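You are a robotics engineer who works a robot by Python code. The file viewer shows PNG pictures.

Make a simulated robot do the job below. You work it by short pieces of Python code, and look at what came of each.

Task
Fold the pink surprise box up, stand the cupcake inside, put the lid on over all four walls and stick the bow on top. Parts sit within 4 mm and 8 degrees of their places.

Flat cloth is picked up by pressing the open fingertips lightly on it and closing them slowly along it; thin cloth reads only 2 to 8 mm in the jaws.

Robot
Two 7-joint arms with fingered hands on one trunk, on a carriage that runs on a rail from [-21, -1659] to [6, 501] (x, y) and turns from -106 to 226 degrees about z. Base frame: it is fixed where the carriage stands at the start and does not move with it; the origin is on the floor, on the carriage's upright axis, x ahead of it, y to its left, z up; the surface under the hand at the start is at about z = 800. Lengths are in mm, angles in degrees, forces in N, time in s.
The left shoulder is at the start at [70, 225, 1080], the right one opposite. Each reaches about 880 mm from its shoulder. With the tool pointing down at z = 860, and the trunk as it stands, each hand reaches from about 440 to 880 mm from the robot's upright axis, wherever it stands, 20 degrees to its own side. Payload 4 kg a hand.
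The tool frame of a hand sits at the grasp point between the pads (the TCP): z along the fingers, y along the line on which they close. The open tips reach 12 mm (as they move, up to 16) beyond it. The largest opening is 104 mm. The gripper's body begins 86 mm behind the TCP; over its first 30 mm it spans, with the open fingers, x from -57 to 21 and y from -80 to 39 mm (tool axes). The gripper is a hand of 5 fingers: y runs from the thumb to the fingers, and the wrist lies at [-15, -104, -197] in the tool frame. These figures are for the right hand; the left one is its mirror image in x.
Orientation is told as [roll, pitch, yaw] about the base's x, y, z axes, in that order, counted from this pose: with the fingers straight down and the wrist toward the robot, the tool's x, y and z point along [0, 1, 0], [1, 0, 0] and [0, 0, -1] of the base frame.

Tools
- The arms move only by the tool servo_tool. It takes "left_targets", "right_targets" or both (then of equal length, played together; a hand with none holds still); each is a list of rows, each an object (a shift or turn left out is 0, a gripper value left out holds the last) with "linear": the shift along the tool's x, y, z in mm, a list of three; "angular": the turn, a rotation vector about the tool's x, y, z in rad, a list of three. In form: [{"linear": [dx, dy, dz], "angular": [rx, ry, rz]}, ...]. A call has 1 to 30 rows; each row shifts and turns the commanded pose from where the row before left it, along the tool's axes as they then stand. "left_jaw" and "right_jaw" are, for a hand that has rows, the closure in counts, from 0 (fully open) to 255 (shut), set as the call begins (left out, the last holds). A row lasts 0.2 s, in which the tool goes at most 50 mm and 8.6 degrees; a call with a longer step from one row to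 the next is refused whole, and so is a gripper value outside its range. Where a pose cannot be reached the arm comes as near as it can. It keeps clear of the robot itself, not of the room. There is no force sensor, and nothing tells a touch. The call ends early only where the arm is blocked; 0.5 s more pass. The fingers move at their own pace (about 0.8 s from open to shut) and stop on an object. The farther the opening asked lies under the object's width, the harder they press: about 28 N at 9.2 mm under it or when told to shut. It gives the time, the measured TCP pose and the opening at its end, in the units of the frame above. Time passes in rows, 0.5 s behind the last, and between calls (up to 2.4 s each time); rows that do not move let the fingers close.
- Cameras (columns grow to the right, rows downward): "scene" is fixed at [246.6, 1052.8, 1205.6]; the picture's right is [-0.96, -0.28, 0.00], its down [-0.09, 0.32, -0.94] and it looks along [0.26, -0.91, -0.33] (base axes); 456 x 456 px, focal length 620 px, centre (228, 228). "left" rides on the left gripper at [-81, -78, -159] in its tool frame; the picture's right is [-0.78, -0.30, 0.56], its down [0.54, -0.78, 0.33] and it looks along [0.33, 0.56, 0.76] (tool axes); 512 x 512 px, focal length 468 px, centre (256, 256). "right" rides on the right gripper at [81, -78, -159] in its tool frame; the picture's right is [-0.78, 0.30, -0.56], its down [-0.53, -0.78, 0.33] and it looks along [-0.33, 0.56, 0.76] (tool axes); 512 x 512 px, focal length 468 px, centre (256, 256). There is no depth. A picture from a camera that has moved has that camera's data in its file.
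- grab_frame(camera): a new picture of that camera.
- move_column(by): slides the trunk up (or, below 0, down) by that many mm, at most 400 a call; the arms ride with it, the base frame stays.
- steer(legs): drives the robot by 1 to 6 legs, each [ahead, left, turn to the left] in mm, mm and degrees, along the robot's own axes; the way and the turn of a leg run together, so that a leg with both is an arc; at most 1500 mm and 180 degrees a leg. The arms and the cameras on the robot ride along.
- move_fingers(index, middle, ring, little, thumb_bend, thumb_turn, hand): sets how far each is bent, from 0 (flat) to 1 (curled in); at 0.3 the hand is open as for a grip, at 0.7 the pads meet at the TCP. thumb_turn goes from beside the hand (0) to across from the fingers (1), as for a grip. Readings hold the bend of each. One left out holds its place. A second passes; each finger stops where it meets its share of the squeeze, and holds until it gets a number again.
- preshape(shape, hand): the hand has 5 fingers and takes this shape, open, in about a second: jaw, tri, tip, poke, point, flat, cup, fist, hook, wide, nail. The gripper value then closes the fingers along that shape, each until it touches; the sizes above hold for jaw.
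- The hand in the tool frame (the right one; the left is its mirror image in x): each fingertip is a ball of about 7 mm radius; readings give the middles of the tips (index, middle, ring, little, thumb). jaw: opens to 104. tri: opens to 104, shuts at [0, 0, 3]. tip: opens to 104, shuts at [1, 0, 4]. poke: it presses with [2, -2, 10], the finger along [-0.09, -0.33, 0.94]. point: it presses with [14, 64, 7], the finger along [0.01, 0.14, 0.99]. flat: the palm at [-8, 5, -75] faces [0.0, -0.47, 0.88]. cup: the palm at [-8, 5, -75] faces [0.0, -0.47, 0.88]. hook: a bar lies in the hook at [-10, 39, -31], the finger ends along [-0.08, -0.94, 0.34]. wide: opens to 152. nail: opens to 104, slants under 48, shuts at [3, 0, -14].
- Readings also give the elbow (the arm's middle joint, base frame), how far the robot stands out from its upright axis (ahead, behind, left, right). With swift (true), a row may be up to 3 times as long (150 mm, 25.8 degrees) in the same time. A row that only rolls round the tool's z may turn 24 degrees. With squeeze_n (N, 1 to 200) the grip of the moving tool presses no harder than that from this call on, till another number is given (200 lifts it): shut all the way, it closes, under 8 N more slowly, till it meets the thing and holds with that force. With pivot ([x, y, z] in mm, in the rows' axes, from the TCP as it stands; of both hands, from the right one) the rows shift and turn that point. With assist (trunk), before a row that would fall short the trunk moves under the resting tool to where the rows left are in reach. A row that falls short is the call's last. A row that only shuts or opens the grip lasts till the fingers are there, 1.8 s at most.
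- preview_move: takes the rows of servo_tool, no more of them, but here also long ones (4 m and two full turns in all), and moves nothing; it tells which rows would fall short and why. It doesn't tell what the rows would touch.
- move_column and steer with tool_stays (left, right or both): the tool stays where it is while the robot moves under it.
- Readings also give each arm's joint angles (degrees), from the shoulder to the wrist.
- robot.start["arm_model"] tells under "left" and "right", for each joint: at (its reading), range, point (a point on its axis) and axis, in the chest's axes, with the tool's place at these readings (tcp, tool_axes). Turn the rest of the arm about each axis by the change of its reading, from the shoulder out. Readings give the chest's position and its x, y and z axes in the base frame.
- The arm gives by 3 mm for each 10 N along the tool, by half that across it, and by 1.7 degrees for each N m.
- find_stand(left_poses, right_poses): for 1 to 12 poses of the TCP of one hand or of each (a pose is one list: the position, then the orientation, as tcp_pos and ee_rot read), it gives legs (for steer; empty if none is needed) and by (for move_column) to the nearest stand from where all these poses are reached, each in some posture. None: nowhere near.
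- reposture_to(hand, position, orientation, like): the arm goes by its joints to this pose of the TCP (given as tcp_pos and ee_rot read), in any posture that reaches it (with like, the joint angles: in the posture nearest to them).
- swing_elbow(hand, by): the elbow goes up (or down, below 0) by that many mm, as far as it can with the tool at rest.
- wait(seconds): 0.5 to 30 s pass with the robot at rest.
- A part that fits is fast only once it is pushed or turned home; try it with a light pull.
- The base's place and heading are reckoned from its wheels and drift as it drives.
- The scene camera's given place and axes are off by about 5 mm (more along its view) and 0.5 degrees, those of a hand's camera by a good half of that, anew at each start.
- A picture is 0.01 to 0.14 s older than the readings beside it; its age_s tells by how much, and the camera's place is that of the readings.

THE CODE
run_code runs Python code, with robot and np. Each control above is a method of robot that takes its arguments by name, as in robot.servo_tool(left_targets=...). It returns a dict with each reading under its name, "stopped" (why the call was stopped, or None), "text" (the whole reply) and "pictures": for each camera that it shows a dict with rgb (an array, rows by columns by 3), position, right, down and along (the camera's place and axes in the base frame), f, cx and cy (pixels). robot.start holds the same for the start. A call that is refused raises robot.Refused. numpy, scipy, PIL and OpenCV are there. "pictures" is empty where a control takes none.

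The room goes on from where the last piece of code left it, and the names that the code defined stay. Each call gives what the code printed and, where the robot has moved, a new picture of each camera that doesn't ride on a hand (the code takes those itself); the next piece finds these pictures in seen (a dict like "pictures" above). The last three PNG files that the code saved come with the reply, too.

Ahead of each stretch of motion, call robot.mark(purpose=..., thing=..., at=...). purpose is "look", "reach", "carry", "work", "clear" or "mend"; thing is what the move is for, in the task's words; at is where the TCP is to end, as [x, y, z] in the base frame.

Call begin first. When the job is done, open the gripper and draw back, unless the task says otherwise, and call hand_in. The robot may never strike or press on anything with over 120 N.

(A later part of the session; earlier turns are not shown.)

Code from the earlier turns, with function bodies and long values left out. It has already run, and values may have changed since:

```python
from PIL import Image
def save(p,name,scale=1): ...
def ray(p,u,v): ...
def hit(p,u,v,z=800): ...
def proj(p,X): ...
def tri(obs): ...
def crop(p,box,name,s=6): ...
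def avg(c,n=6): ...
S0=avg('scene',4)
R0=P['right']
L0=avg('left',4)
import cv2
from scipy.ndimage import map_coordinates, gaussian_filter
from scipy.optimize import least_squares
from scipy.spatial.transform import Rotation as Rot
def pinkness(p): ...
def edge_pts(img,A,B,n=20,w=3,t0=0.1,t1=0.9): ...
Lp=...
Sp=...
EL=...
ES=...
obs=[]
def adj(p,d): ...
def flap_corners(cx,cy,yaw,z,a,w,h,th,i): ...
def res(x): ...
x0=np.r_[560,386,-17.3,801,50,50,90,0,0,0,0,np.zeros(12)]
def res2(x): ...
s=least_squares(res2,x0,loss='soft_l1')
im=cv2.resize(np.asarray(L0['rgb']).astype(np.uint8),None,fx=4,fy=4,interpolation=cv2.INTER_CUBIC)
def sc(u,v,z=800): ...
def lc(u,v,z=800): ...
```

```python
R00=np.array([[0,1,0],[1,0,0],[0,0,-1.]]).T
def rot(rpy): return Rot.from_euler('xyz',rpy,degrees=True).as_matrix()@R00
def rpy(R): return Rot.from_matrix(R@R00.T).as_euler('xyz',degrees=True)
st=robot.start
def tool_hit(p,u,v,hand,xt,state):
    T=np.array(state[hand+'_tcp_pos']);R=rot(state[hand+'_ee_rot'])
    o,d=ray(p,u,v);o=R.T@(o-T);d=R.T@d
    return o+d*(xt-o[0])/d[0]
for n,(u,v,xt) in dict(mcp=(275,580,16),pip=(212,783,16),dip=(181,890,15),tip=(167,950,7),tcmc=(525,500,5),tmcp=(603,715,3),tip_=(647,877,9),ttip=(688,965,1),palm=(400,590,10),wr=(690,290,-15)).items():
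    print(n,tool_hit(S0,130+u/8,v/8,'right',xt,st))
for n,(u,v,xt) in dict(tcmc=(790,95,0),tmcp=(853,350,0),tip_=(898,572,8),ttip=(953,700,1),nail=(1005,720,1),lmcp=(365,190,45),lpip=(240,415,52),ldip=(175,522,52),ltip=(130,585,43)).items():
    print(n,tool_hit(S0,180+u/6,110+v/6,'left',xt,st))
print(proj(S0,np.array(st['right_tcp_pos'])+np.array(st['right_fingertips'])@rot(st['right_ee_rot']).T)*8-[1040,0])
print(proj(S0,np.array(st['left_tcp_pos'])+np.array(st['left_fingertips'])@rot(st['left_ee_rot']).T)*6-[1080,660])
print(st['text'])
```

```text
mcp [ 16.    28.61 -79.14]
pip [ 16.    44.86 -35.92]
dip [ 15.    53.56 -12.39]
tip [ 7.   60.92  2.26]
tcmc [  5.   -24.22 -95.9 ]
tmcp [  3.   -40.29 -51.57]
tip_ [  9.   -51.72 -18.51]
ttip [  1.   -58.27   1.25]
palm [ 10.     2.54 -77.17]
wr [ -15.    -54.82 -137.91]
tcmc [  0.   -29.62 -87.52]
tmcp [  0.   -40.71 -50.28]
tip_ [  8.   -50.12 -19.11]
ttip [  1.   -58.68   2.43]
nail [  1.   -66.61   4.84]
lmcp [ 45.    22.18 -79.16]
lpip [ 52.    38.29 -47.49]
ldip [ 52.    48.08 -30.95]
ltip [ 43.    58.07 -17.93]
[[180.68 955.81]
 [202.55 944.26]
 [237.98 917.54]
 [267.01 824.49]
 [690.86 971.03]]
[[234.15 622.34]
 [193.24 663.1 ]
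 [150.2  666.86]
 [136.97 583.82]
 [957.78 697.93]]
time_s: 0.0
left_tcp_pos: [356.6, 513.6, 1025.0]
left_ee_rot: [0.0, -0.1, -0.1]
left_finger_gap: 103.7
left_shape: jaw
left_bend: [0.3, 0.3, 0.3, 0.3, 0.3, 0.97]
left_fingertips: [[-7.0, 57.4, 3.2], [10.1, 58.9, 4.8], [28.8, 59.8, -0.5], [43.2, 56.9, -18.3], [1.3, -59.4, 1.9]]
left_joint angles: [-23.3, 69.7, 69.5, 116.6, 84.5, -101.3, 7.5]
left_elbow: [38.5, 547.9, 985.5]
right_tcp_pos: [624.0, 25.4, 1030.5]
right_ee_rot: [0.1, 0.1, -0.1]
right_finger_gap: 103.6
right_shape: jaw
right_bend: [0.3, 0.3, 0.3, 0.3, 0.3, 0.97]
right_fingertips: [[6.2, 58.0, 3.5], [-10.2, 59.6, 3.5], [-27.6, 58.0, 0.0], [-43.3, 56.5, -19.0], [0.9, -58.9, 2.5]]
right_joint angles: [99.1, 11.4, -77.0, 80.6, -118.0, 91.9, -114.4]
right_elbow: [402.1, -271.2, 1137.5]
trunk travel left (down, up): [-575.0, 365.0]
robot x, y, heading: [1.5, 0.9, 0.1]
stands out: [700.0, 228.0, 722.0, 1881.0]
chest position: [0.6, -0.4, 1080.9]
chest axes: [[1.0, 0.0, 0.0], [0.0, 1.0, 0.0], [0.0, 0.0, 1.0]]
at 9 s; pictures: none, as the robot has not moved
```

```python
AM=robot.start['arm_model']
def fk(hand,q,all=False):
    m=AM[hand];R=np.eye(3);t=np.zeros(3);pts=[]
    for i in range(7):
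        p=np.array(m['point'][i]);a=np.array(m['axis'][i]);a=a/np.linalg.norm(a)
        pts.append(R@p+t)
        Ri=Rot.from_rotvec(a*np.radians(q[i]-m['at'][i])).as_matrix()
        t=R@(p-Ri@p)+t;R=R@Ri
    T=R@np.array(m['tcp'])+t;RT=R@np.array(m['tool_axes']).T
    return (T,RT,pts) if all else (T,RT)
def ik(hand,T,R,chest,q0,head=0,wq=0.02):
    Rz=Rot.from_euler('z',head,degrees=True).as_matrix()
    Tc=Rz.T@(np.array(T)-np.array(chest));Rc=Rz.T@R
    rg=np.array(AM[hand]['range'])
    def f(q):
        a,b=fk(hand,q);return np.r_[a-Tc,np.degrees(Rot.from_matrix(b@Rc.T).as_rotvec())*3,(q-q0)*wq]
    s=least_squares(f,np.clip(q0,rg[:,0]+3.1,rg[:,1]-3.1),bounds=(rg[:,0]+3,rg[:,1]-3))
    return s.x,np.linalg.norm(s.fun[:6]),Rz@fk(hand,s.x,True)[2][3]+chest
def ori(yaw,pitch,roll=0):
    # pitch>0: wrist goes up and over the fingers (toward tool +y)
    return Rot.from_euler('z',yaw,degrees=True).as_matrix()@Rot.from_euler('y',pitch,degrees=True).as_matrix()@Rot.from_euler('x',roll,degrees=True).as_matrix()@R00
print(ori(0,37)@np.array([-15,-104,-197]))
def dirv(a): return np.array([np.cos(np.radians(a)),np.sin(np.radians(a)),0])
C=np.array([560,387,800.])
for cy in (250,350,430):
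    chest=np.array([0,cy,1081.])
    for hand,seq in (('left',[(C,73,140,10),(C,73,20,70),(C-[70,0,0],163,140,10),(C-[70,0,0],163,20,70)]),('right',[(C,-107,140,10),(C,-107,20,70),(C-[70,0,0],-17,140,10),(C-[70,0,0],-17,20,70)])):
        q=np.array(AM[hand]['at'])
        q,e,el=ik(hand,C+[0,0,100]+dirv(seq[0][1])*140,ori(seq[0][1]/2,20),chest,q)
        for c,y,r,h in seq:
            q,e,el=ik(hand,c+dirv(y)*r+[0,0,h],ori(y,37),chest,q)
            print(cy,hand,y,r,np.round(q),round(e,1),np.round(el))
```

```text
[ 35.5  -15.   219.92]
250 left 73 140 [-63. 144.  34.  82. 122. -56.  99.] 7.8 [ 329.  666. 1194.]
250 left 73 20 [-63. 144.  52.  94. 111. -66. 120.] 10.6 [ 329.  662. 1199.]
250 left 163 140 [-35. 144.   1. 137. 149. -16. 169.] 77.9 [ 246.  675. 1294.]
250 left 163 20 [-39. 144.  19. 118. 153. -35. 169.] 86.5 [ 261.  670. 1285.]
250 right -107 140 [  68.   19.  -71.   96. -110.  103.   -2.] 0.0 [377. -67. 965.]
250 right -107 20 [  78.   -2.  -70.   72. -109.  105.   -4.] 0.0 [ 403.   54. 1014.]
250 right -17 140 [  82.  -17.  -75.   21. -109.   89. -126.] 0.1 [ 387.  142. 1042.]
250 right -17 20 [  80.   -5.  -73.   66. -106.  102.  -95.] 0.0 [ 404.   72. 1030.]
350 left 73 140 [-63. 144.  41.  94. 111. -50. 117.] 38.9 [ 329.  764. 1196.]
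350 left 73 20 [-63. 144.  56. 104. 106. -55. 133.] 59.6 [ 329.  761. 1200.]
350 left 163 140 [-47. 144.  16. 136. 156. -12. 169.] 110.6 [ 286.  770. 1257.]
350 left 163 20 [-49. 144.  31. 118. 156. -30. 169.] 120.9 [ 295.  766. 1251.]
350 right -107 140 [  69.   35.  -72.  104. -105.   99.   -8.] 0.0 [343. -55. 985.]
350 right -107 20 [  78.   15.  -72.   87. -103.  104.   -4.] 0.0 [ 397.   56. 1018.]
350 right -17 140 [  80.    5.  -79.   49. -104.   91. -120.] 0.0 [ 406.  117. 1029.]
350 right -17 20 [ 82.  12. -77.  83. -99. 100. -95.] 0.0 [ 403.   71. 1038.]
430 left 73 140 [-63. 144.  45. 101. 105. -45. 128.] 74.9 [ 329.  843. 1197.]
430 left 73 20 [-63. 144.  57. 109. 103. -46. 140.] 106.9 [ 329.  841. 1201.]
430 left 163 140 [-58. 144.  29. 134. 159.  -9. 169.] 139.6 [ 318.  847. 1214.]
430 left 163 20 [-60. 144.  42. 116. 156. -25. 169.] 151.5 [ 322.  844. 1210.]
430 right -107 140 [  71.   47.  -74.  106. -102.   95.  -16.] 0.0 [ 303.  -32. 1007.]
430 right -107 20 [ 79.  28. -74.  94. -99. 102.  -9.] 0.0 [ 376.   64. 1029.]
430 right -17 140 [  81.   16.  -81.   58. -101.   91. -122.] 0.0 [ 398.  128. 1031.]
430 right -17 20 [ 83.  25. -79.  91. -96.  98. -98.] 0.0 [ 384.   79. 1047.]
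at 9 s; pictures: none, as the robot has not moved
```

```python
qR=np.array([68,25,-71,96,-110,103,-2.]);mir=np.array([1,1,-1,1,-1,-1,-1])
for cy,dz in ((330,0),(330,120),(400,120)):
    chest=np.array([0,cy,1081.+dz])
    for hand,q,y in (('left',qR*mir,73),('right',qR.copy(),-107)):
        for r,h,p in ((120,80,15),(120,10,15),(140,10,45),(20,70,55)):
            q,e,el=ik(hand,C+dirv(y)*r+[0,0,h],ori(y,p),chest,q)
            print(cy,dz,hand,r,h,p,np.round(q),round(e,1),np.round(el))
print(robot.find_stand(left_poses=[list(C+dirv(73)*140+[0,0,10])+list(rpy(ori(73,40)))],right_poses=[list(C+dirv(-107)*140+[0,0,10])+list(rpy(ori(-107,40)))])['text'])
```

```text
330 0 left 120 80 15 [  43.  -20.    4.   93.  -47. -112.   51.] 40.7 [303. 440. 861.]
330 0 left 120 10 15 [  40.  -20.    6.   88.  -46. -112.   56.] 12.5 [290. 441. 847.]
330 0 left 140 10 45 [  62.  -20.   48.   66.  -47. -112.   41.] 32.1 [363. 453. 941.]
330 0 left 20 70 55 [ 112.  -20.  144.   66. -117.  -87.   41.] 51.8 [ 376.  450. 1186.]
330 0 right 120 80 15 [ 93.  16. -91.  87. -88. 112.  -2.] 0.0 [ 402.   29. 1097.]
330 0 right 120 10 15 [ 87.  16. -95.  87. -94. 106.  -2.] 0.0 [ 402.   30. 1061.]
330 0 right 140 10 45 [ 79.  39. -86. 106. -98.  81.  -6.] 0.0 [ 343.  -92. 1030.]
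330 0 right 20 70 55 [ 82.  25. -82.  96. -96.  78.  -3.] 0.0 [ 385.  -18. 1039.]
330 120 left 120 80 15 [  37.  -16.    2.   84.  -39. -112.   62.] 0.0 [281. 461. 951.]
330 120 left 120 10 15 [  32.  -16.    3.   79.  -38. -103.   67.] 0.0 [260. 464. 933.]
330 120 left 140 10 45 [  41.  -11.   23.   69.  -17. -109.   57.] 0.0 [304. 500. 960.]
330 120 left 20 70 55 [  40.   10.  -21.   80.   42. -112.  101.] 0.0 [298. 606. 953.]
330 120 right 120 80 15 [  72.   15.  -83.   84. -109.  112.   -5.] 0.0 [ 388.   34. 1103.]
330 120 right 120 10 15 [  67.   14.  -87.   79. -114.  105.   -7.] 0.0 [ 379.   42. 1073.]
330 120 right 140 10 45 [  58.   35.  -78.   99. -115.   79.  -12.] 0.0 [ 316.  -76. 1051.]
330 120 right 20 70 55 [  62.   22.  -74.   91. -113.   77.   -9.] 0.0 [ 356.   -6. 1053.]
400 120 left 120 80 15 [  37.  -20.   -4.   80.  -39. -112.   71.] 5.3 [277. 507. 957.]
400 120 left 120 10 15 [  33.  -19.   -3.   74.  -38. -104.   75.] 0.0 [261. 511. 943.]
400 120 left 140 10 45 [  40.  -15.   17.   69.  -15. -108.   65.] 0.0 [295. 541. 959.]
400 120 left 20 70 55 [  40.   -1.  -20.   77.   33. -112.  103.] 0.0 [302. 615. 952.]
400 120 right 120 80 15 [  71.   26.  -82.   91. -110.  112.  -10.] 0.0 [ 369.   45. 1102.]
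400 120 right 120 10 15 [  66.   24.  -85.   86. -116.  105.  -11.] 0.0 [ 361.   53. 1073.]
400 120 right 140 10 45 [  56.   45.  -76.  101. -112.   77.  -19.] 0.0 [ 284.  -51. 1063.]
400 120 right 20 70 55 [  60.   32.  -72.   96. -110.   76.  -14.] 0.0 [ 331.    9. 1058.]
legs: [[3.7, 290.5, 0.0]]
by: 0.0
at 12 s; pictures: scene
```

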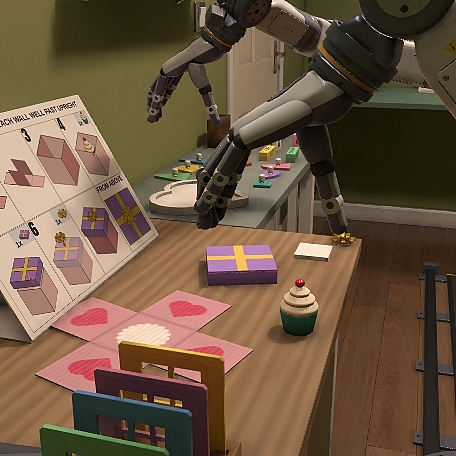

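```python
for cy,dz in ((330,120),(330,170)):
    chest=np.array([0,cy,1081.+dz])
    for hand,q,y in (('left',qR.copy(),73),):
        for r,h,p in ((150,160,30),(120,10,15),(140,10,45),(20,70,55)):
            q,e,el=ik(hand,C+dirv(y)*r+[0,0,h],ori(y,p),chest,q)
            print(cy,dz,hand,r,h,p,np.round(q),round(e,1),np.round(el))
chest=np.array([0,330,1201.])
q1,_,_=ik('left',C+dirv(73)*150+[0,0,160],ori(73,30),chest,qR.copy())
q0=np.array(AM['left']['at'])
for t in np.linspace(0,1,11):
    T,R,pts=fk('left',q0+(q1-q0)*t,True)
    print(round(t,1),np.round(T+chest),np.round(pts[5]+chest),np.round(pts[3]+chest),np.round(R[:,2],2))
```

```text
330 120 left 150 160 30 [  77.   37.  -72.   83. -108.  101.  -65.] 0.0 [ 347.  745. 1142.]
330 120 left 120 10 15 [  67.   28.  -85.   79. -127.   94.  -54.] 0.0 [ 357.  695. 1083.]
330 120 left 140 10 45 [  61.   35.  -70.   69. -105.   82.  -77.] 0.0 [ 325.  736. 1066.]
330 120 left 20 70 55 [ 61.  31. -67.  80. -99.  84. -64.] 0.0 [ 337.  715. 1063.]
330 170 left 150 160 30 [  73.   37.  -75.   81. -110.   96.  -65.] 0.0 [ 342.  744. 1173.]
330 170 left 120 10 15 [  64.   25.  -87.   74. -129.   88.  -54.] 0.0 [ 354.  683. 1113.]
330 170 left 140 10 45 [  58.   33.  -71.   63. -106.   77.  -80.] 0.0 [ 324.  722. 1097.]
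330 170 left 20 70 55 [  58.   30.  -69.   76. -101.   80.  -67.] 0.0 [ 332.  707. 1095.]
0.0 [ 356.  844. 1146.] [ 251.  859. 1344.] [  37.  880. 1106.] [ 0.  0. -1.]
0.1 [ 441.  904. 1150.] [ 283.  874. 1305.] [  53.  873. 1081.] [ 0.29  0.2  -0.94]
0.2 [ 509.  951. 1171.] [ 321.  876. 1267.] [  77.  864. 1059.] [ 0.49  0.47 -0.73]
0.3 [ 566.  958. 1210.] [ 365.  863. 1232.] [ 107.  854. 1042.] [ 0.61  0.69 -0.39]
0.4 [ 617.  909. 1256.] [ 412.  836. 1204.] [ 142.  842. 1031.] [0.69 0.72 0.06]
0.5 [ 655.  800. 1290.] [ 458.  796. 1185.] [ 179.  828. 1029.] [0.73 0.48 0.49]
0.6 [ 670.  653. 1284.] [ 499.  746. 1174.] [ 218.  813. 1035.] [ 0.68 -0.01  0.74]
0.7 [ 658.  512. 1223.] [ 534.  691. 1171.] [ 257.  796. 1050.] [ 0.49 -0.57  0.66]
0.8 [ 630.  430. 1115.] [ 560.  635. 1173.] [ 292.  780. 1073.] [ 0.23 -0.95  0.22]
0.9 [ 608.  441. 1008.] [ 579.  584. 1177.] [ 322.  762. 1104.] [-0.02 -0.92 -0.39]
1.0 [604. 530. 960.] [ 592.  543. 1183.] [ 347.  745. 1142.] [-0.15 -0.48 -0.87]
at 12 s; pictures: none, as the robot has not moved
```

```python
from scipy.spatial.transform import Slerp
ST=dict(robot.start); CMD={}
def upd(r,sync=()):
    global ST
    for k,v in r.items():
        if k!='pictures': ST[k]=v
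    for h in sync: CMD[h]=(np.array(ST[h+'_tcp_pos'],float),rot(ST[h+'_ee_rot']))
    if r.get('stopped'): print('STOPPED',r['stopped'])
    return r
upd(robot.start,('left','right'))
def meas(h): return np.array(ST[h+'_tcp_pos'],float),rot(ST[h+'_ee_rot'])
def tips(h):
    T,R=meas(h); return T+np.array(ST[h+'_fingertips'])@R.T
def show(hs=('left','right')):
    for h in hs:
        T,R=meas(h)
        print(h,'tcp',T,'err',T-CMD[h][0],'rerr',np.degrees(Rot.from_matrix(R@CMD[h][1].T).as_rotvec()),'gap',ST[h+'_finger_gap'],'q',ST[h+'_joint angles'])
def interp(A,B,t):
    return (A[0]+(B[0]-A[0])*t, A[1]@Rot.from_rotvec(Rot.from_matrix(A[1].T@B[1]).as_rotvec()*t).as_matrix())
def nrows(A,B,v=40,w=7):
    return max(1,int(np.ceil(max(np.linalg.norm(B[0]-A[0])/v,np.degrees(Rot.from_matrix(A[1].T@B[1]).magnitude())/w))))
def line(A,B,n): return [interp(A,B,(i+1)/n) for i in range(n)]
def via(A,wps,v=40,w=7):
    out=[]
    for W in wps:
        vv=W[2] if len(W)>2 else v
        out+=line(A,W,nrows(A,W,vv,w));A=W
    return out
def torows(A,poses):
    rows=[]
    for B in poses:
        rows.append(dict(linear=[float(x) for x in A[1].T@(B[0]-A[0])],angular=[float(x) for x in Rot.from_matrix(A[1].T@B[1]).as_rotvec()]));A=B
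    return rows
def play(left=None,right=None,preview=False,**kw):
    d={h:list(p) for h,p in (('left',left),('right',right)) if p is not None}
    n=max(len(p) for p in d.values())
    for h in d: d[h]+= [d[h][-1]]*(n-len(d[h]))
    if preview:
        r=robot.preview_move(**{h+'_targets':torows(CMD[h],d[h]) for h in d}); print(r['text']); return r
    for i in range(0,n,30):
        r=robot.servo_tool(**{h+'_targets':torows(CMD[h],d[h][i:i+30]) for h in d},**kw)
        upd(r)
        if r.get('stopped'):
            print(r['text']); upd(r,list(d)); return r
        for h in d: CMD[h]=d[h][i:i+30][-1][:2]
    return r
def grab(c): return robot.grab_frame(camera=c)['pictures'][c]
PR=(C+dirv(-107)*135+[0,0,130],ori(-107,25))
robot.mark(purpose='reach',thing='side walls of the pink box',at=[float(x) for x in PR[0]])
upd(robot.preshape(shape='nail',hand='right'));upd(robot.preshape(shape='nail',hand='left'))
print(ST['left_fingertips'],ST['left_bend'])
S1=grab('scene');crop(S1,(180,110,370,250),'a.png',6)
upd(robot.move_column(by=170));r=upd(robot.steer(legs=[[4.2,330,0]]),('left','right'))
print(r['text'])
R1=grab('right');L1=grab('left');save(R1,'b.png',2)
play(right=via(CMD['right'],[PR]),preview=True)
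```

```text
[[-1.5, 57.8, 3.0], [9.4, -3.2, -43.6], [25.0, -7.6, -50.5], [36.1, -9.8, -56.8], [1.3, -59.4, 1.9]] [0.31, 0.9, 0.92, 0.92, 0.3, 0.97]
time_s: 19.9
left_tcp_pos: [361.4, 835.7, 1195.6]
left_ee_rot: [0.0, 0.1, -0.3]
left_finger_gap: 103.8
left_shape: nail
left_bend: [0.3, 0.93, 0.95, 0.96, 0.3, 0.97]
left_fingertips: [[-1.0, 58.1, 1.7], [9.3, -4.1, -47.3], [24.5, -8.3, -55.7], [37.0, -9.1, -61.5], [0.5, -60.2, 2.6]]
left_joint angles: [-23.1, 69.9, 69.6, 116.4, 84.6, -101.4, 7.5]
left_elbow: [42.9, 874.6, 1153.3]
right_tcp_pos: [628.1, 345.7, 1200.8]
right_ee_rot: [0.1, -0.1, -0.2]
right_finger_gap: 97.8
right_shape: nail
right_bend: [0.31, 0.93, 0.95, 0.96, 0.3, 0.97]
right_fingertips: [[0.3, 58.0, 1.7], [-8.6, -2.7, -47.6], [-24.9, -6.8, -55.5], [-35.6, -8.2, -62.0], [0.1, -59.8, 1.5]]
right_joint angles: [99.2, 11.4, -76.7, 80.5, -118.0, 92.1, -114.6]
right_elbow: [405.7, 48.1, 1307.6]
trunk travel left (down, up): [-743.0, 197.0]
robot x, y, heading: [3.2, 325.4, -0.2]
stands out: [691.0, 228.0, 610.0, 2204.0]
chest position: [3.9, 323.3, 1248.8]
chest axes: [[1.0, -0.0039, 0.0002], [0.0039, 1.0, 0.0006], [-0.0002, -0.0006, 1.0]]
every row is in reach
right fingertips at the last pose, as now bent (base frame): [[505.0, 209.0, 904.0], [506.0, 245.0, 974.0], [491.0, 250.0, 983.0], [480.0, 251.0, 990.0], [536.0, 311.0, 954.0]]
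at 21 s; pictures: scene, a.png, b.png
```

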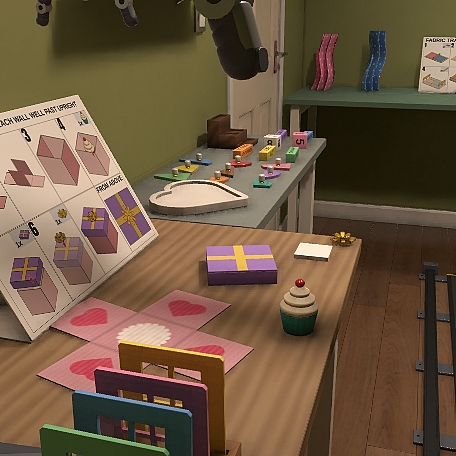

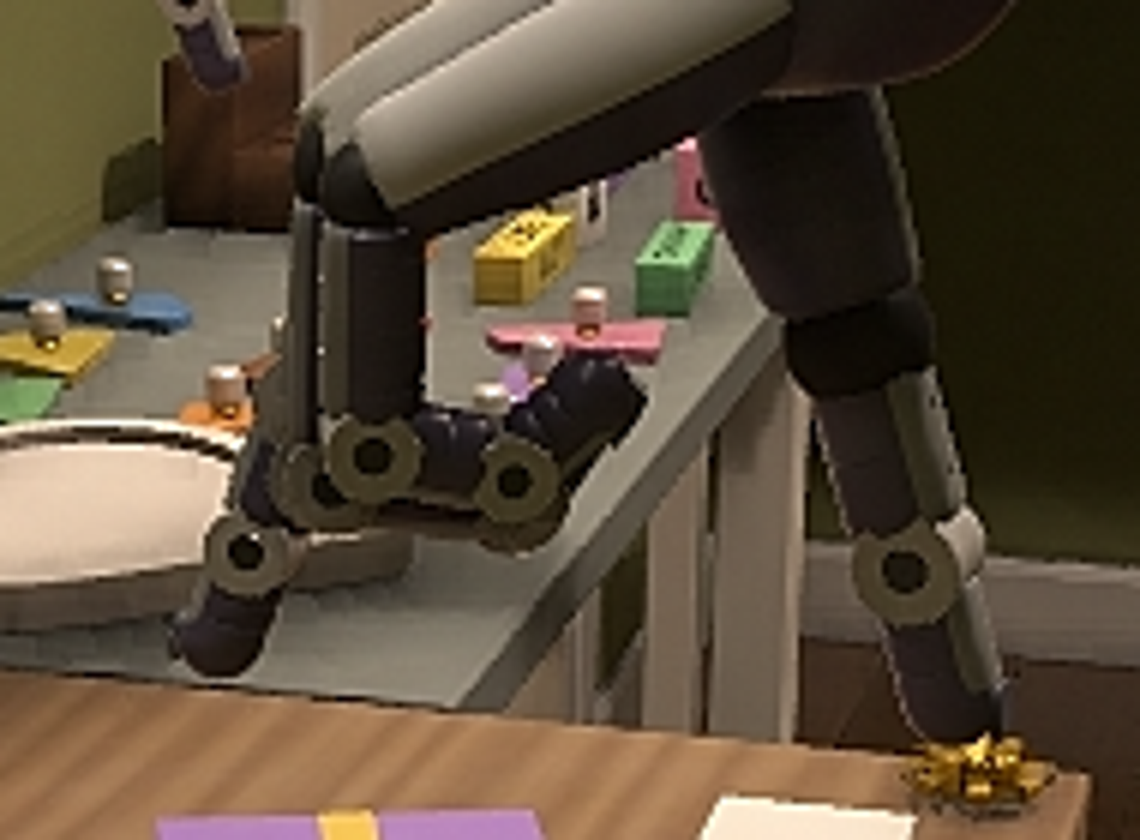

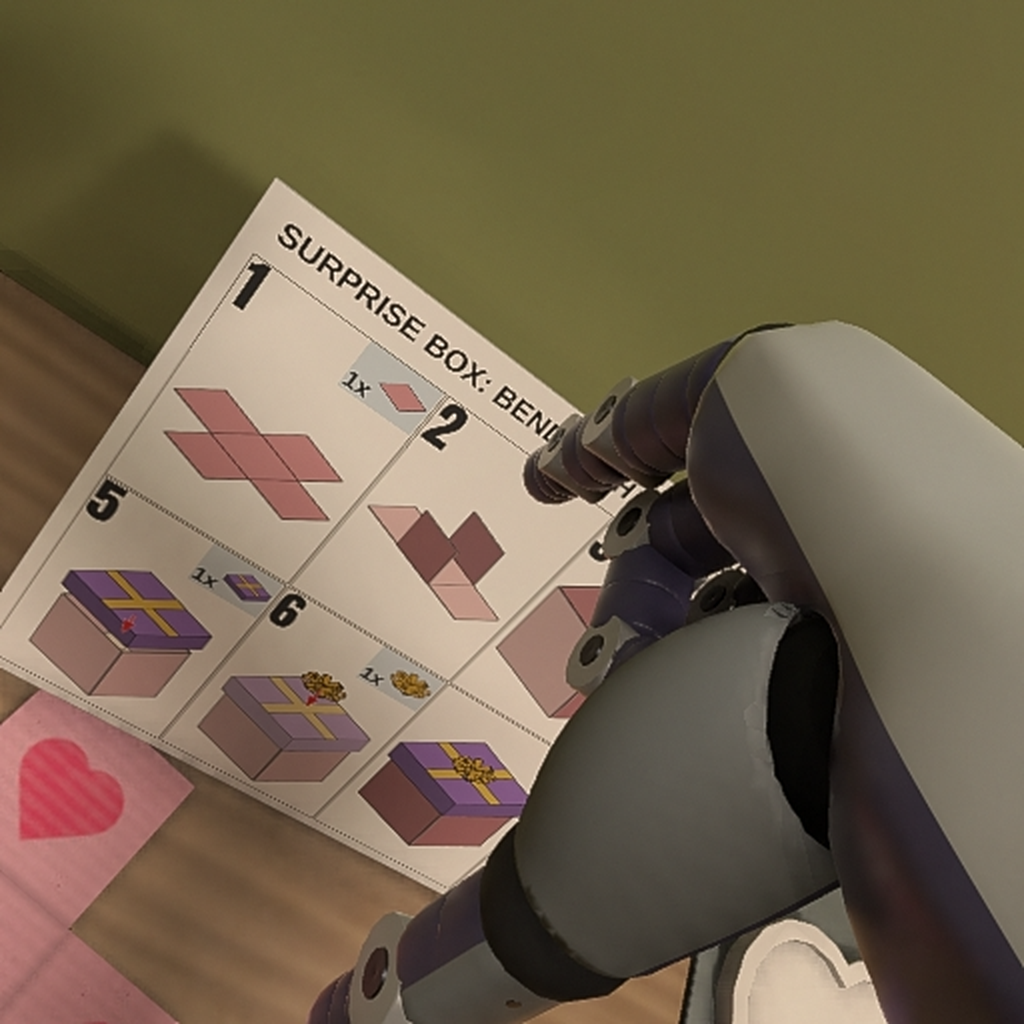

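```python
S2=avg('scene',3)
a=Image.fromarray(S0['rgb']).crop((20,280,260,410)).resize((1200,650),Image.BICUBIC)
b=Image.fromarray(S2['rgb']).crop((20,280,260,410)).resize((1200,650),Image.BICUBIC)
im=Image.new('RGB',(1200,1300));im.paste(a,(0,0));im.paste(b,(0,650));im.save('a.png')
crop(S1,(20,280,260,410),'b.png',5)
```

```text
at 23 s; pictures: a.png, b.png
```

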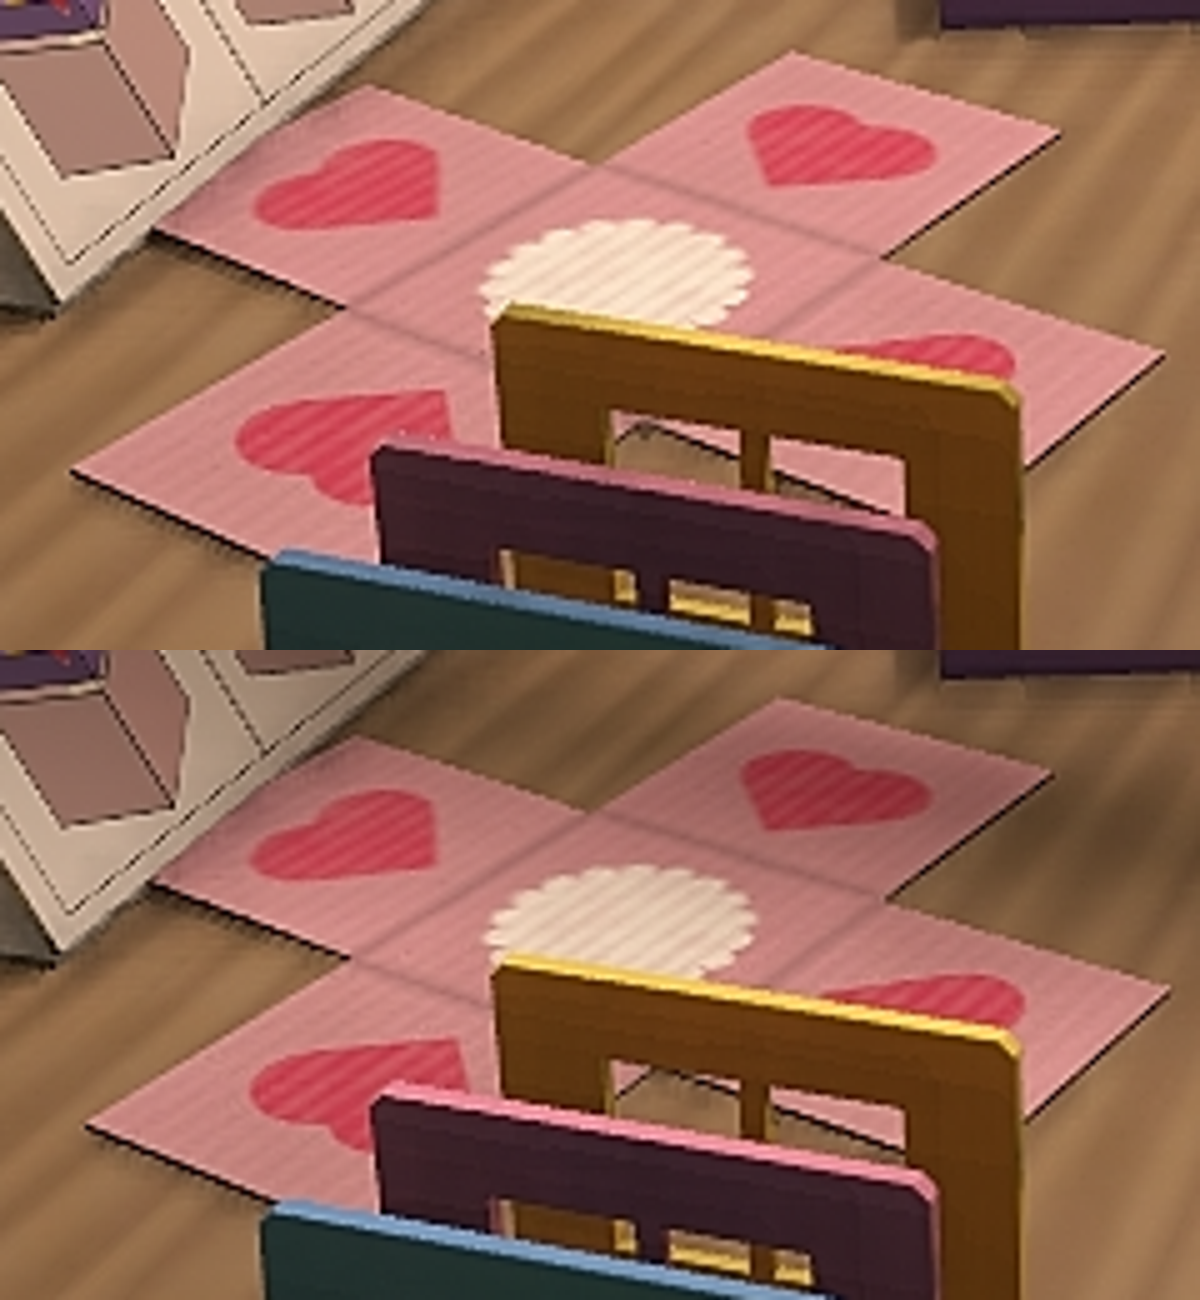

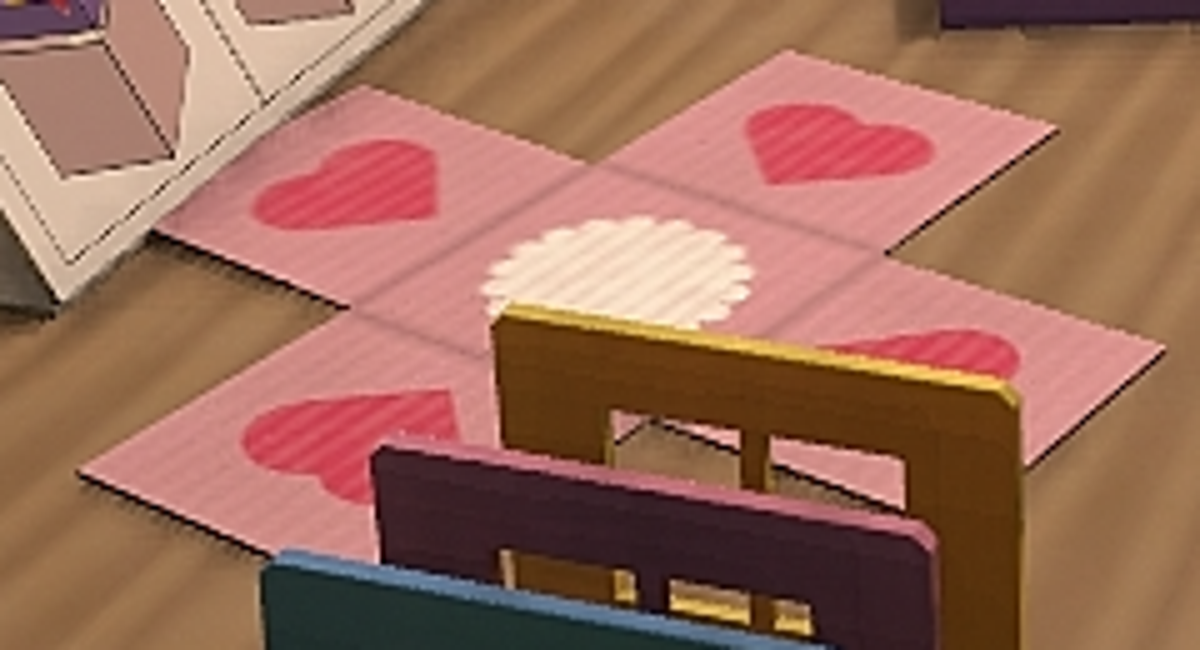

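```python
def at_tip(P,R,tip): return (np.array(P,float)-R@np.array(tip,float),R)
IT=np.array([0,58,2.])
PR=at_tip(C+dirv(-105)*130+[0,0,110],ori(-105,35),IT)
PL=at_tip(C+dirv(75)*130+[0,0,110],ori(75,35),IT)
print(PR[0],PL[0])
path=via(CMD['right'],[PR],v=35,w=7.5)
robot.mark(purpose='reach',thing='right flap of the pink box',at=[float(x) for x in PR[0]])
play(right=path); show(('right',))
R2=grab('right');save(R2,'a.png',2)
chest=np.array(ST['chest position'])
q1,e,el=ik('left',PL[0],PL[1],chest,np.array([70,36,-72,80,-108,95,-65.]));print(q1,e,el)
q0=np.array(ST['left_joint angles'])
for t in np.linspace(0,1,11):
    T,R,pts=fk('left',q0+(q1-q0)*t,True)
    print(round(t,1),np.round(T+chest),np.round(pts[5]+chest))
```

```text
[538.35 306.21 944.91] [581.65 467.79 944.91]
right tcp [538.8 307.9 945.8] err [0.45 1.69 0.89] rerr [ 0.08 -0.11 -0.16] gap 97.8 q [70.1, 20.6, -77.7, 91.8, -108.7, 97.2, -6.7]
[  68.85   34.33  -72.29   85.91 -109.39   95.02  -56.87] 0.002289490976334151 [ 347.37  724.32 1150.46]
0.0 [ 359.  838. 1195.] [ 254.  853. 1392.]
0.1 [ 441.  896. 1190.] [ 287.  867. 1349.]
0.2 [ 509.  941. 1202.] [ 325.  867. 1306.]
0.3 [ 568.  946. 1230.] [ 368.  852. 1266.]
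0.4 [ 622.  895. 1267.] [ 414.  822. 1232.]
0.5 [ 663.  786. 1294.] [ 458.  778. 1206.]
0.6 [ 679.  637. 1287.] [ 497.  723. 1189.]
0.7 [ 661.  489. 1228.] [ 529.  663. 1179.]
0.8 [ 622.  395. 1123.] [ 552.  602. 1173.]
0.9 [ 588.  390. 1010.] [ 566.  545. 1170.]
1.0 [582. 468. 945.] [ 574.  498. 1166.]
at 27 s; pictures: scene, a.png
```

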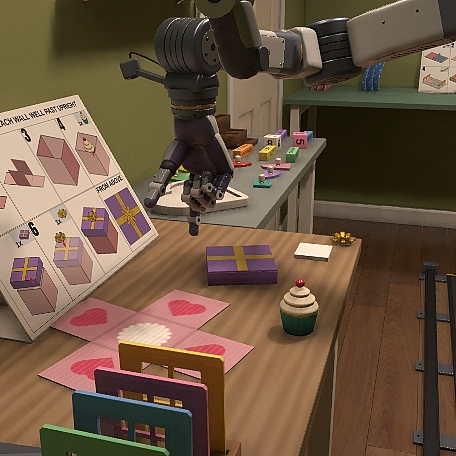

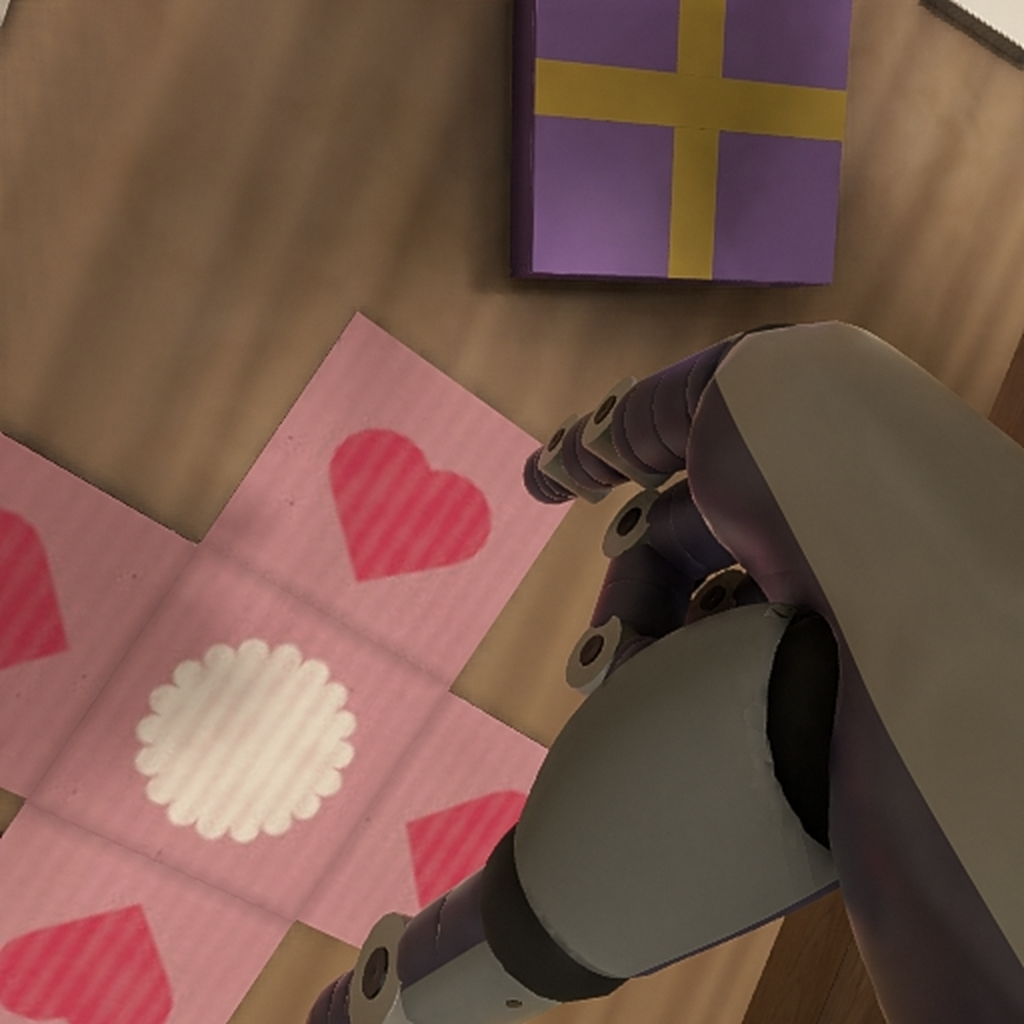

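```python
PL=at_tip(C+dirv(75)*165+[0,0,130],ori(75,35),IT)
q1,e,el=ik('left',PL[0],PL[1],chest,q1)
robot.mark(purpose='reach',thing='left flap of the pink box',at=[float(x) for x in PL[0]])
r=upd(robot.reposture_to(hand='left',position=[float(x) for x in PL[0]],orientation=[float(x) for x in rpy(PL[1])],like=[float(x) for x in q1]),('left',))
print(r['text']);print(PL[0])
L3=grab('left');R3=grab('right');S3=grab('scene');save(L3,'a.png',2);save(R3,'b.png',2)
```

```text
time_s: 33.2
left_tcp_pos: [591.8, 501.1, 965.5]
left_ee_rot: [0.1, 34.9, 75.2]
left_finger_gap: 103.8
left_shape: nail
left_bend: [0.3, 0.93, 0.95, 0.96, 0.3, 0.97]
left_fingertips: [[-1.0, 58.1, 1.7], [9.3, -4.1, -47.3], [24.5, -8.3, -55.7], [37.0, -9.1, -61.5], [0.5, -60.2, 2.6]]
left_joint angles: [70.2, 37.7, -70.1, 85.2, -108.0, 97.0, -60.9]
left_elbow: [343.2, 739.3, 1158.8]
right_tcp_pos: [539.2, 307.7, 945.7]
right_ee_rot: [0.1, 35.1, -104.8]
right_finger_gap: 97.8
right_shape: nail
right_bend: [0.31, 0.93, 0.95, 0.96, 0.3, 0.97]
right_fingertips: [[0.3, 58.0, 1.7], [-8.6, -2.7, -47.6], [-24.9, -6.8, -55.5], [-35.6, -8.2, -62.0], [0.1, -59.8, 1.5]]
right_joint angles: [70.4, 20.6, -77.6, 91.8, -108.5, 97.5, -6.9]
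right_elbow: [382.5, -5.3, 1140.0]
trunk travel left (down, up): [-743.0, 197.0]
robot x, y, heading: [3.2, 325.5, -0.2]
stands out: [632.0, 228.0, 496.0, 2204.0]
chest position: [3.0, 323.7, 1247.9]
chest axes: [[1.0, -0.0039, 0.0], [0.0039, 1.0, 0.0], [0.0, 0.0, 1.0]]
[590.71 501.59 964.91]
at 33 s; pictures: scene, a.png, b.png
```

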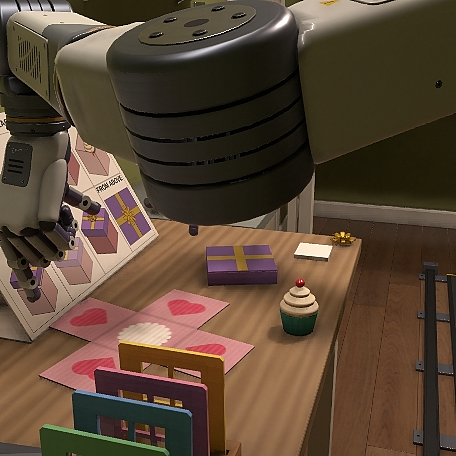

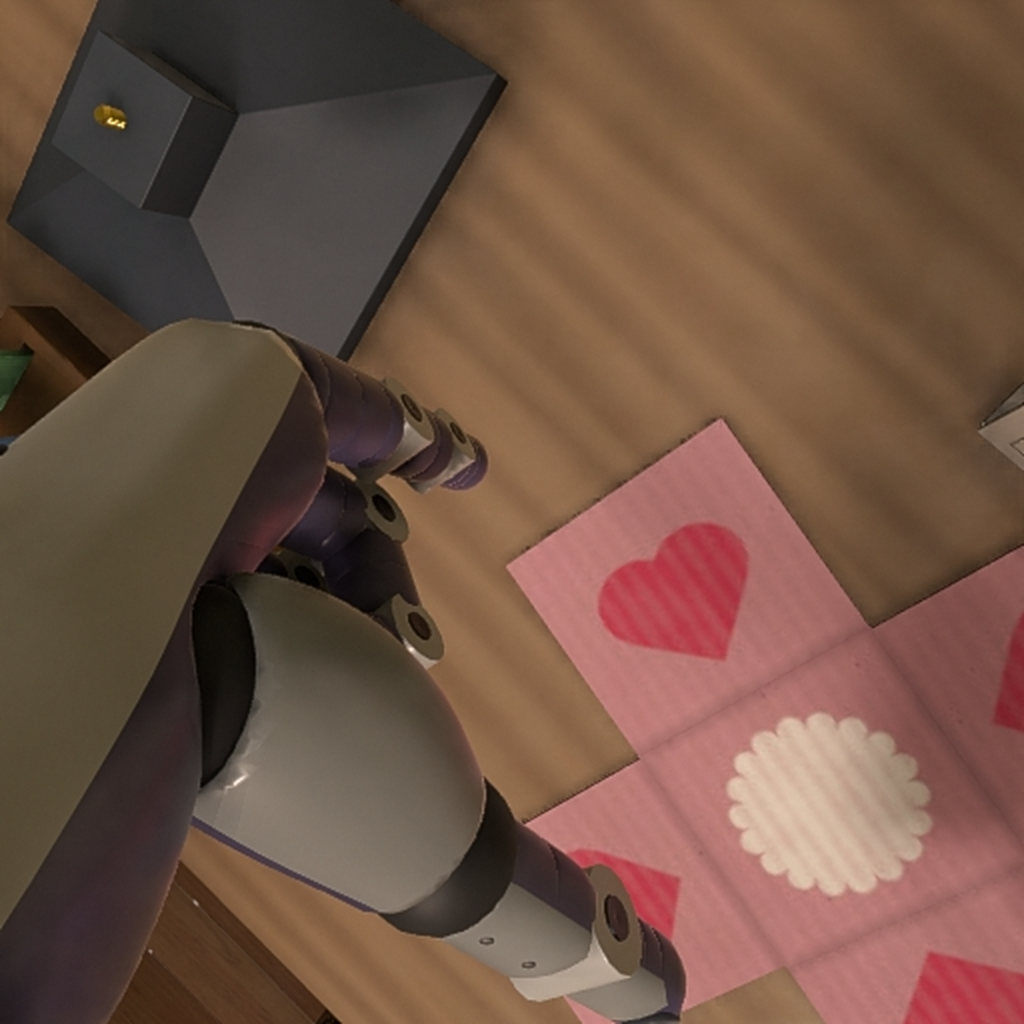

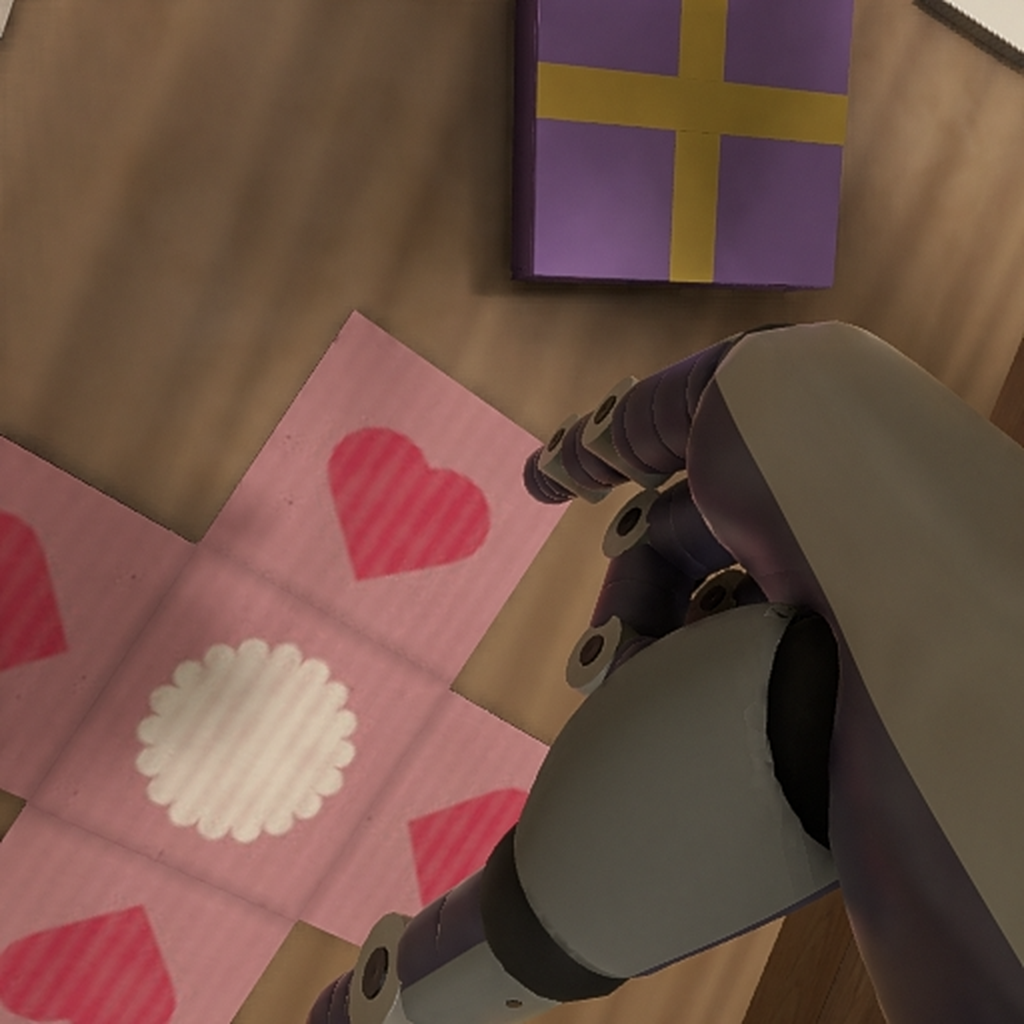

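```python
def refine_corner(p,c,n1,n2):
    im=pinkness(p);ls=[]
    for nb in (n1,n2):
        pts=edge_pts(im,np.array(c)/2,np.array(nb)/2,n=14,w=3,t0=0.12,t1=0.8)
        m=pts.mean(0);d=np.linalg.svd(pts-m)[2][0];ls.append((m,d))
    t=np.linalg.solve(np.array([ls[0][1],-ls[1][1]]).T,ls[1][0]-ls[0][0]);return ls[0][0]+t[0]*ls[0][1]
l_fl=refine_corner(L3,(874,628),(722,418),(1020,547)); l_nl=refine_corner(L3,(639,757),(507,567),(530,820)); l_nr=refine_corner(L3,(786,967),(822,1020),(690,1010))
l_a=refine_corner(L3,(722,418),(874,628),(507,567)); l_b=refine_corner(L3,(507,567),(722,418),(639,757))
r_fl=refine_corner(R3,(26,799),(2,789),(2,833)); r_nl=refine_corner(R3,(298,921),(355,946),(232,1020)); r_nr=refine_corner(R3,(451,690),(545,744),(565,515)); r_fr=refine_corner(R3,(197,543),(4,437),(355,310)); r_a=refine_corner(R3,(355,310),(197,543),(535,440))
for n,a,b in (('fl',l_fl,r_fl),('nl',l_nl,r_nl),('nr',l_nr,r_nr)):
    print(n,tri([(L3,*a),(R3,*b)]))
print('doily',tri([(L3,829.5/2,803.5/2),(R3,246/2,740.5/2)]))
for z in (800,802,804):
    A=[hit(L3,*q,z) for q in (l_fl,l_nl,l_nr,l_a,l_b)];B=[hit(R3,*q,z) for q in (r_fl,r_nl,r_nr,r_fr,r_a)]
    d=lambda a,b:round(float(np.linalg.norm(a-b)),1)
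    print(z,'L',d(A[0],A[1]),d(A[1],A[2]),'len',d(A[0],A[3]),d(A[1],A[4]),'outer',d(A[3],A[4]),'| R',d(B[0],B[1]),d(B[1],B[2]),d(B[2],B[3]),d(B[3],B[0]),'len',d(B[3],B[4]))
    print(np.array(A),np.array(B))
print('roof',hit(L3,253,41),hit(L3,172,181),hit(L3,4,110,805))
print('lid',[hit(R3,u/2,v/2,824) for u,v in ((534,275),(834,286),(703,108))],hit(R3,512/2,279/2,800))
```

```text
fl (array([620.41, 422.36, 807.06]), [array([ 3. , -1.7]), array([3.2, 1.7])])
nl (array([524.06, 446.41, 807.22]), [array([ 0.4, -0.3]), array([0.4, 0.3])])
nr (array([498.66, 352.33, 801.48]), [array([ 0.2, -0.1]), array([0.2, 0.1])])
doily (array([561.42, 387.5 , 804.46]), [array([ 1.6, -1. ]), array([1.6, 1. ])])
800 L 99.6 96.2 len 91.1 91.1 outer 99.8 | R 103.5 100.8 103.0 100.7 len 94.2
[[616.96 421.12 800.  ]
 [520.33 445.14 800.  ]
 [497.67 351.66 800.  ]
 [638.94 509.49 800.  ]
 [542.07 533.59 800.  ]] [[622.88 425.28 800.  ]
 [522.49 450.52 800.  ]
 [498.35 352.7  800.  ]
 [598.29 327.65 800.  ]
 [575.32 236.27 800.  ]]
802 L 99.0 95.6 len 90.5 90.5 outer 99.2 | R 102.9 100.1 102.4 100.0 len 93.6
[[617.31 421.62 802.  ]
 [521.24 445.51 802.  ]
 [498.72 352.58 802.  ]
 [639.16 509.48 802.  ]
 [542.85 533.43 802.  ]] [[622.8  424.25 802.  ]
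 [523.03 449.34 802.  ]
 [499.04 352.12 802.  ]
 [598.36 327.23 802.  ]
 [575.53 236.42 802.  ]]
804 L 98.4 95.1 len 90.0 90.0 outer 98.7 | R 102.2 99.5 101.7 99.4 len 93.1
[[617.65 422.13 804.  ]
 [522.16 445.88 804.  ]
 [499.77 353.5  804.  ]
 [639.37 509.47 804.  ]
 [543.64 533.28 804.  ]] [[622.72 423.21 804.  ]
 [523.58 448.15 804.  ]
 [499.74 351.54 804.  ]
 [598.43 326.81 804.  ]
 [575.75 236.56 804.  ]]
roof [679.12 645.26 800.  ] [560.33 634.53 800.  ] [508.86 789.88 805.  ]
lid [array([527.93, 206.54, 824.  ]), array([422.21, 167.87, 824.  ]), array([492.99, 134.65, 824.  ])] [528.25 206.5  800.  ]
at 33 s; pictures: none, as the robot has not moved
```

```python
FR={}
def snap(name,cams=('left','right','scene')):
    d={c:grab(c) for c in cams}
    d['st']={k:v for k,v in ST.items()}
    FR[name]=d; return d
FR['0']=dict(left=L0,right=R0,scene=S0,st=dict(robot.start)); FR['3']=dict(left=L3,right=R3,scene=S3,st=dict(ST))
C=np.array([560.5,387,800.]);YW=-14.5
PR=at_tip(C+dirv(YW-90)*125+[0,0,32],ori(YW-90,35),IT);PL=at_tip(C+dirv(YW+90)*125+[0,0,32],ori(YW+90,35),IT)
robot.mark(purpose='reach',thing='side flaps of the pink box',at=[float(x) for x in PR[0]])
play(left=line(CMD['left'],PL,5),right=line(CMD['right'],PR,5));show()
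f=snap('4');save(f['left'],'a.png',2);save(f['right'],'b.png',2)
print(tips('left')[[0,4]],tips('right')[[0,4]])
```

```text
left tcp [578.  462.9 866.4] err [-2.19 -0.23 -0.51] rerr [ 0.06  0.24 -0.37] gap 103.8 q [62.4, 32.9, -74.7, 82.3, -114.3, 87.8, -57.6]
right tcp [542.2 313.  867.6] err [1.39 2.13 0.69] rerr [-0.1   0.03  0.  ] gap 97.8 q [64.8, 18.7, -82.0, 85.5, -114.0, 89.6, -10.2]
[[590.79 507.74 831.68]
 [564.61 413.89 898.8 ]] [[530.82 267.81 833.02]
 [554.79 361.29 900.58]]
at 35 s; pictures: scene, a.png, b.png
```

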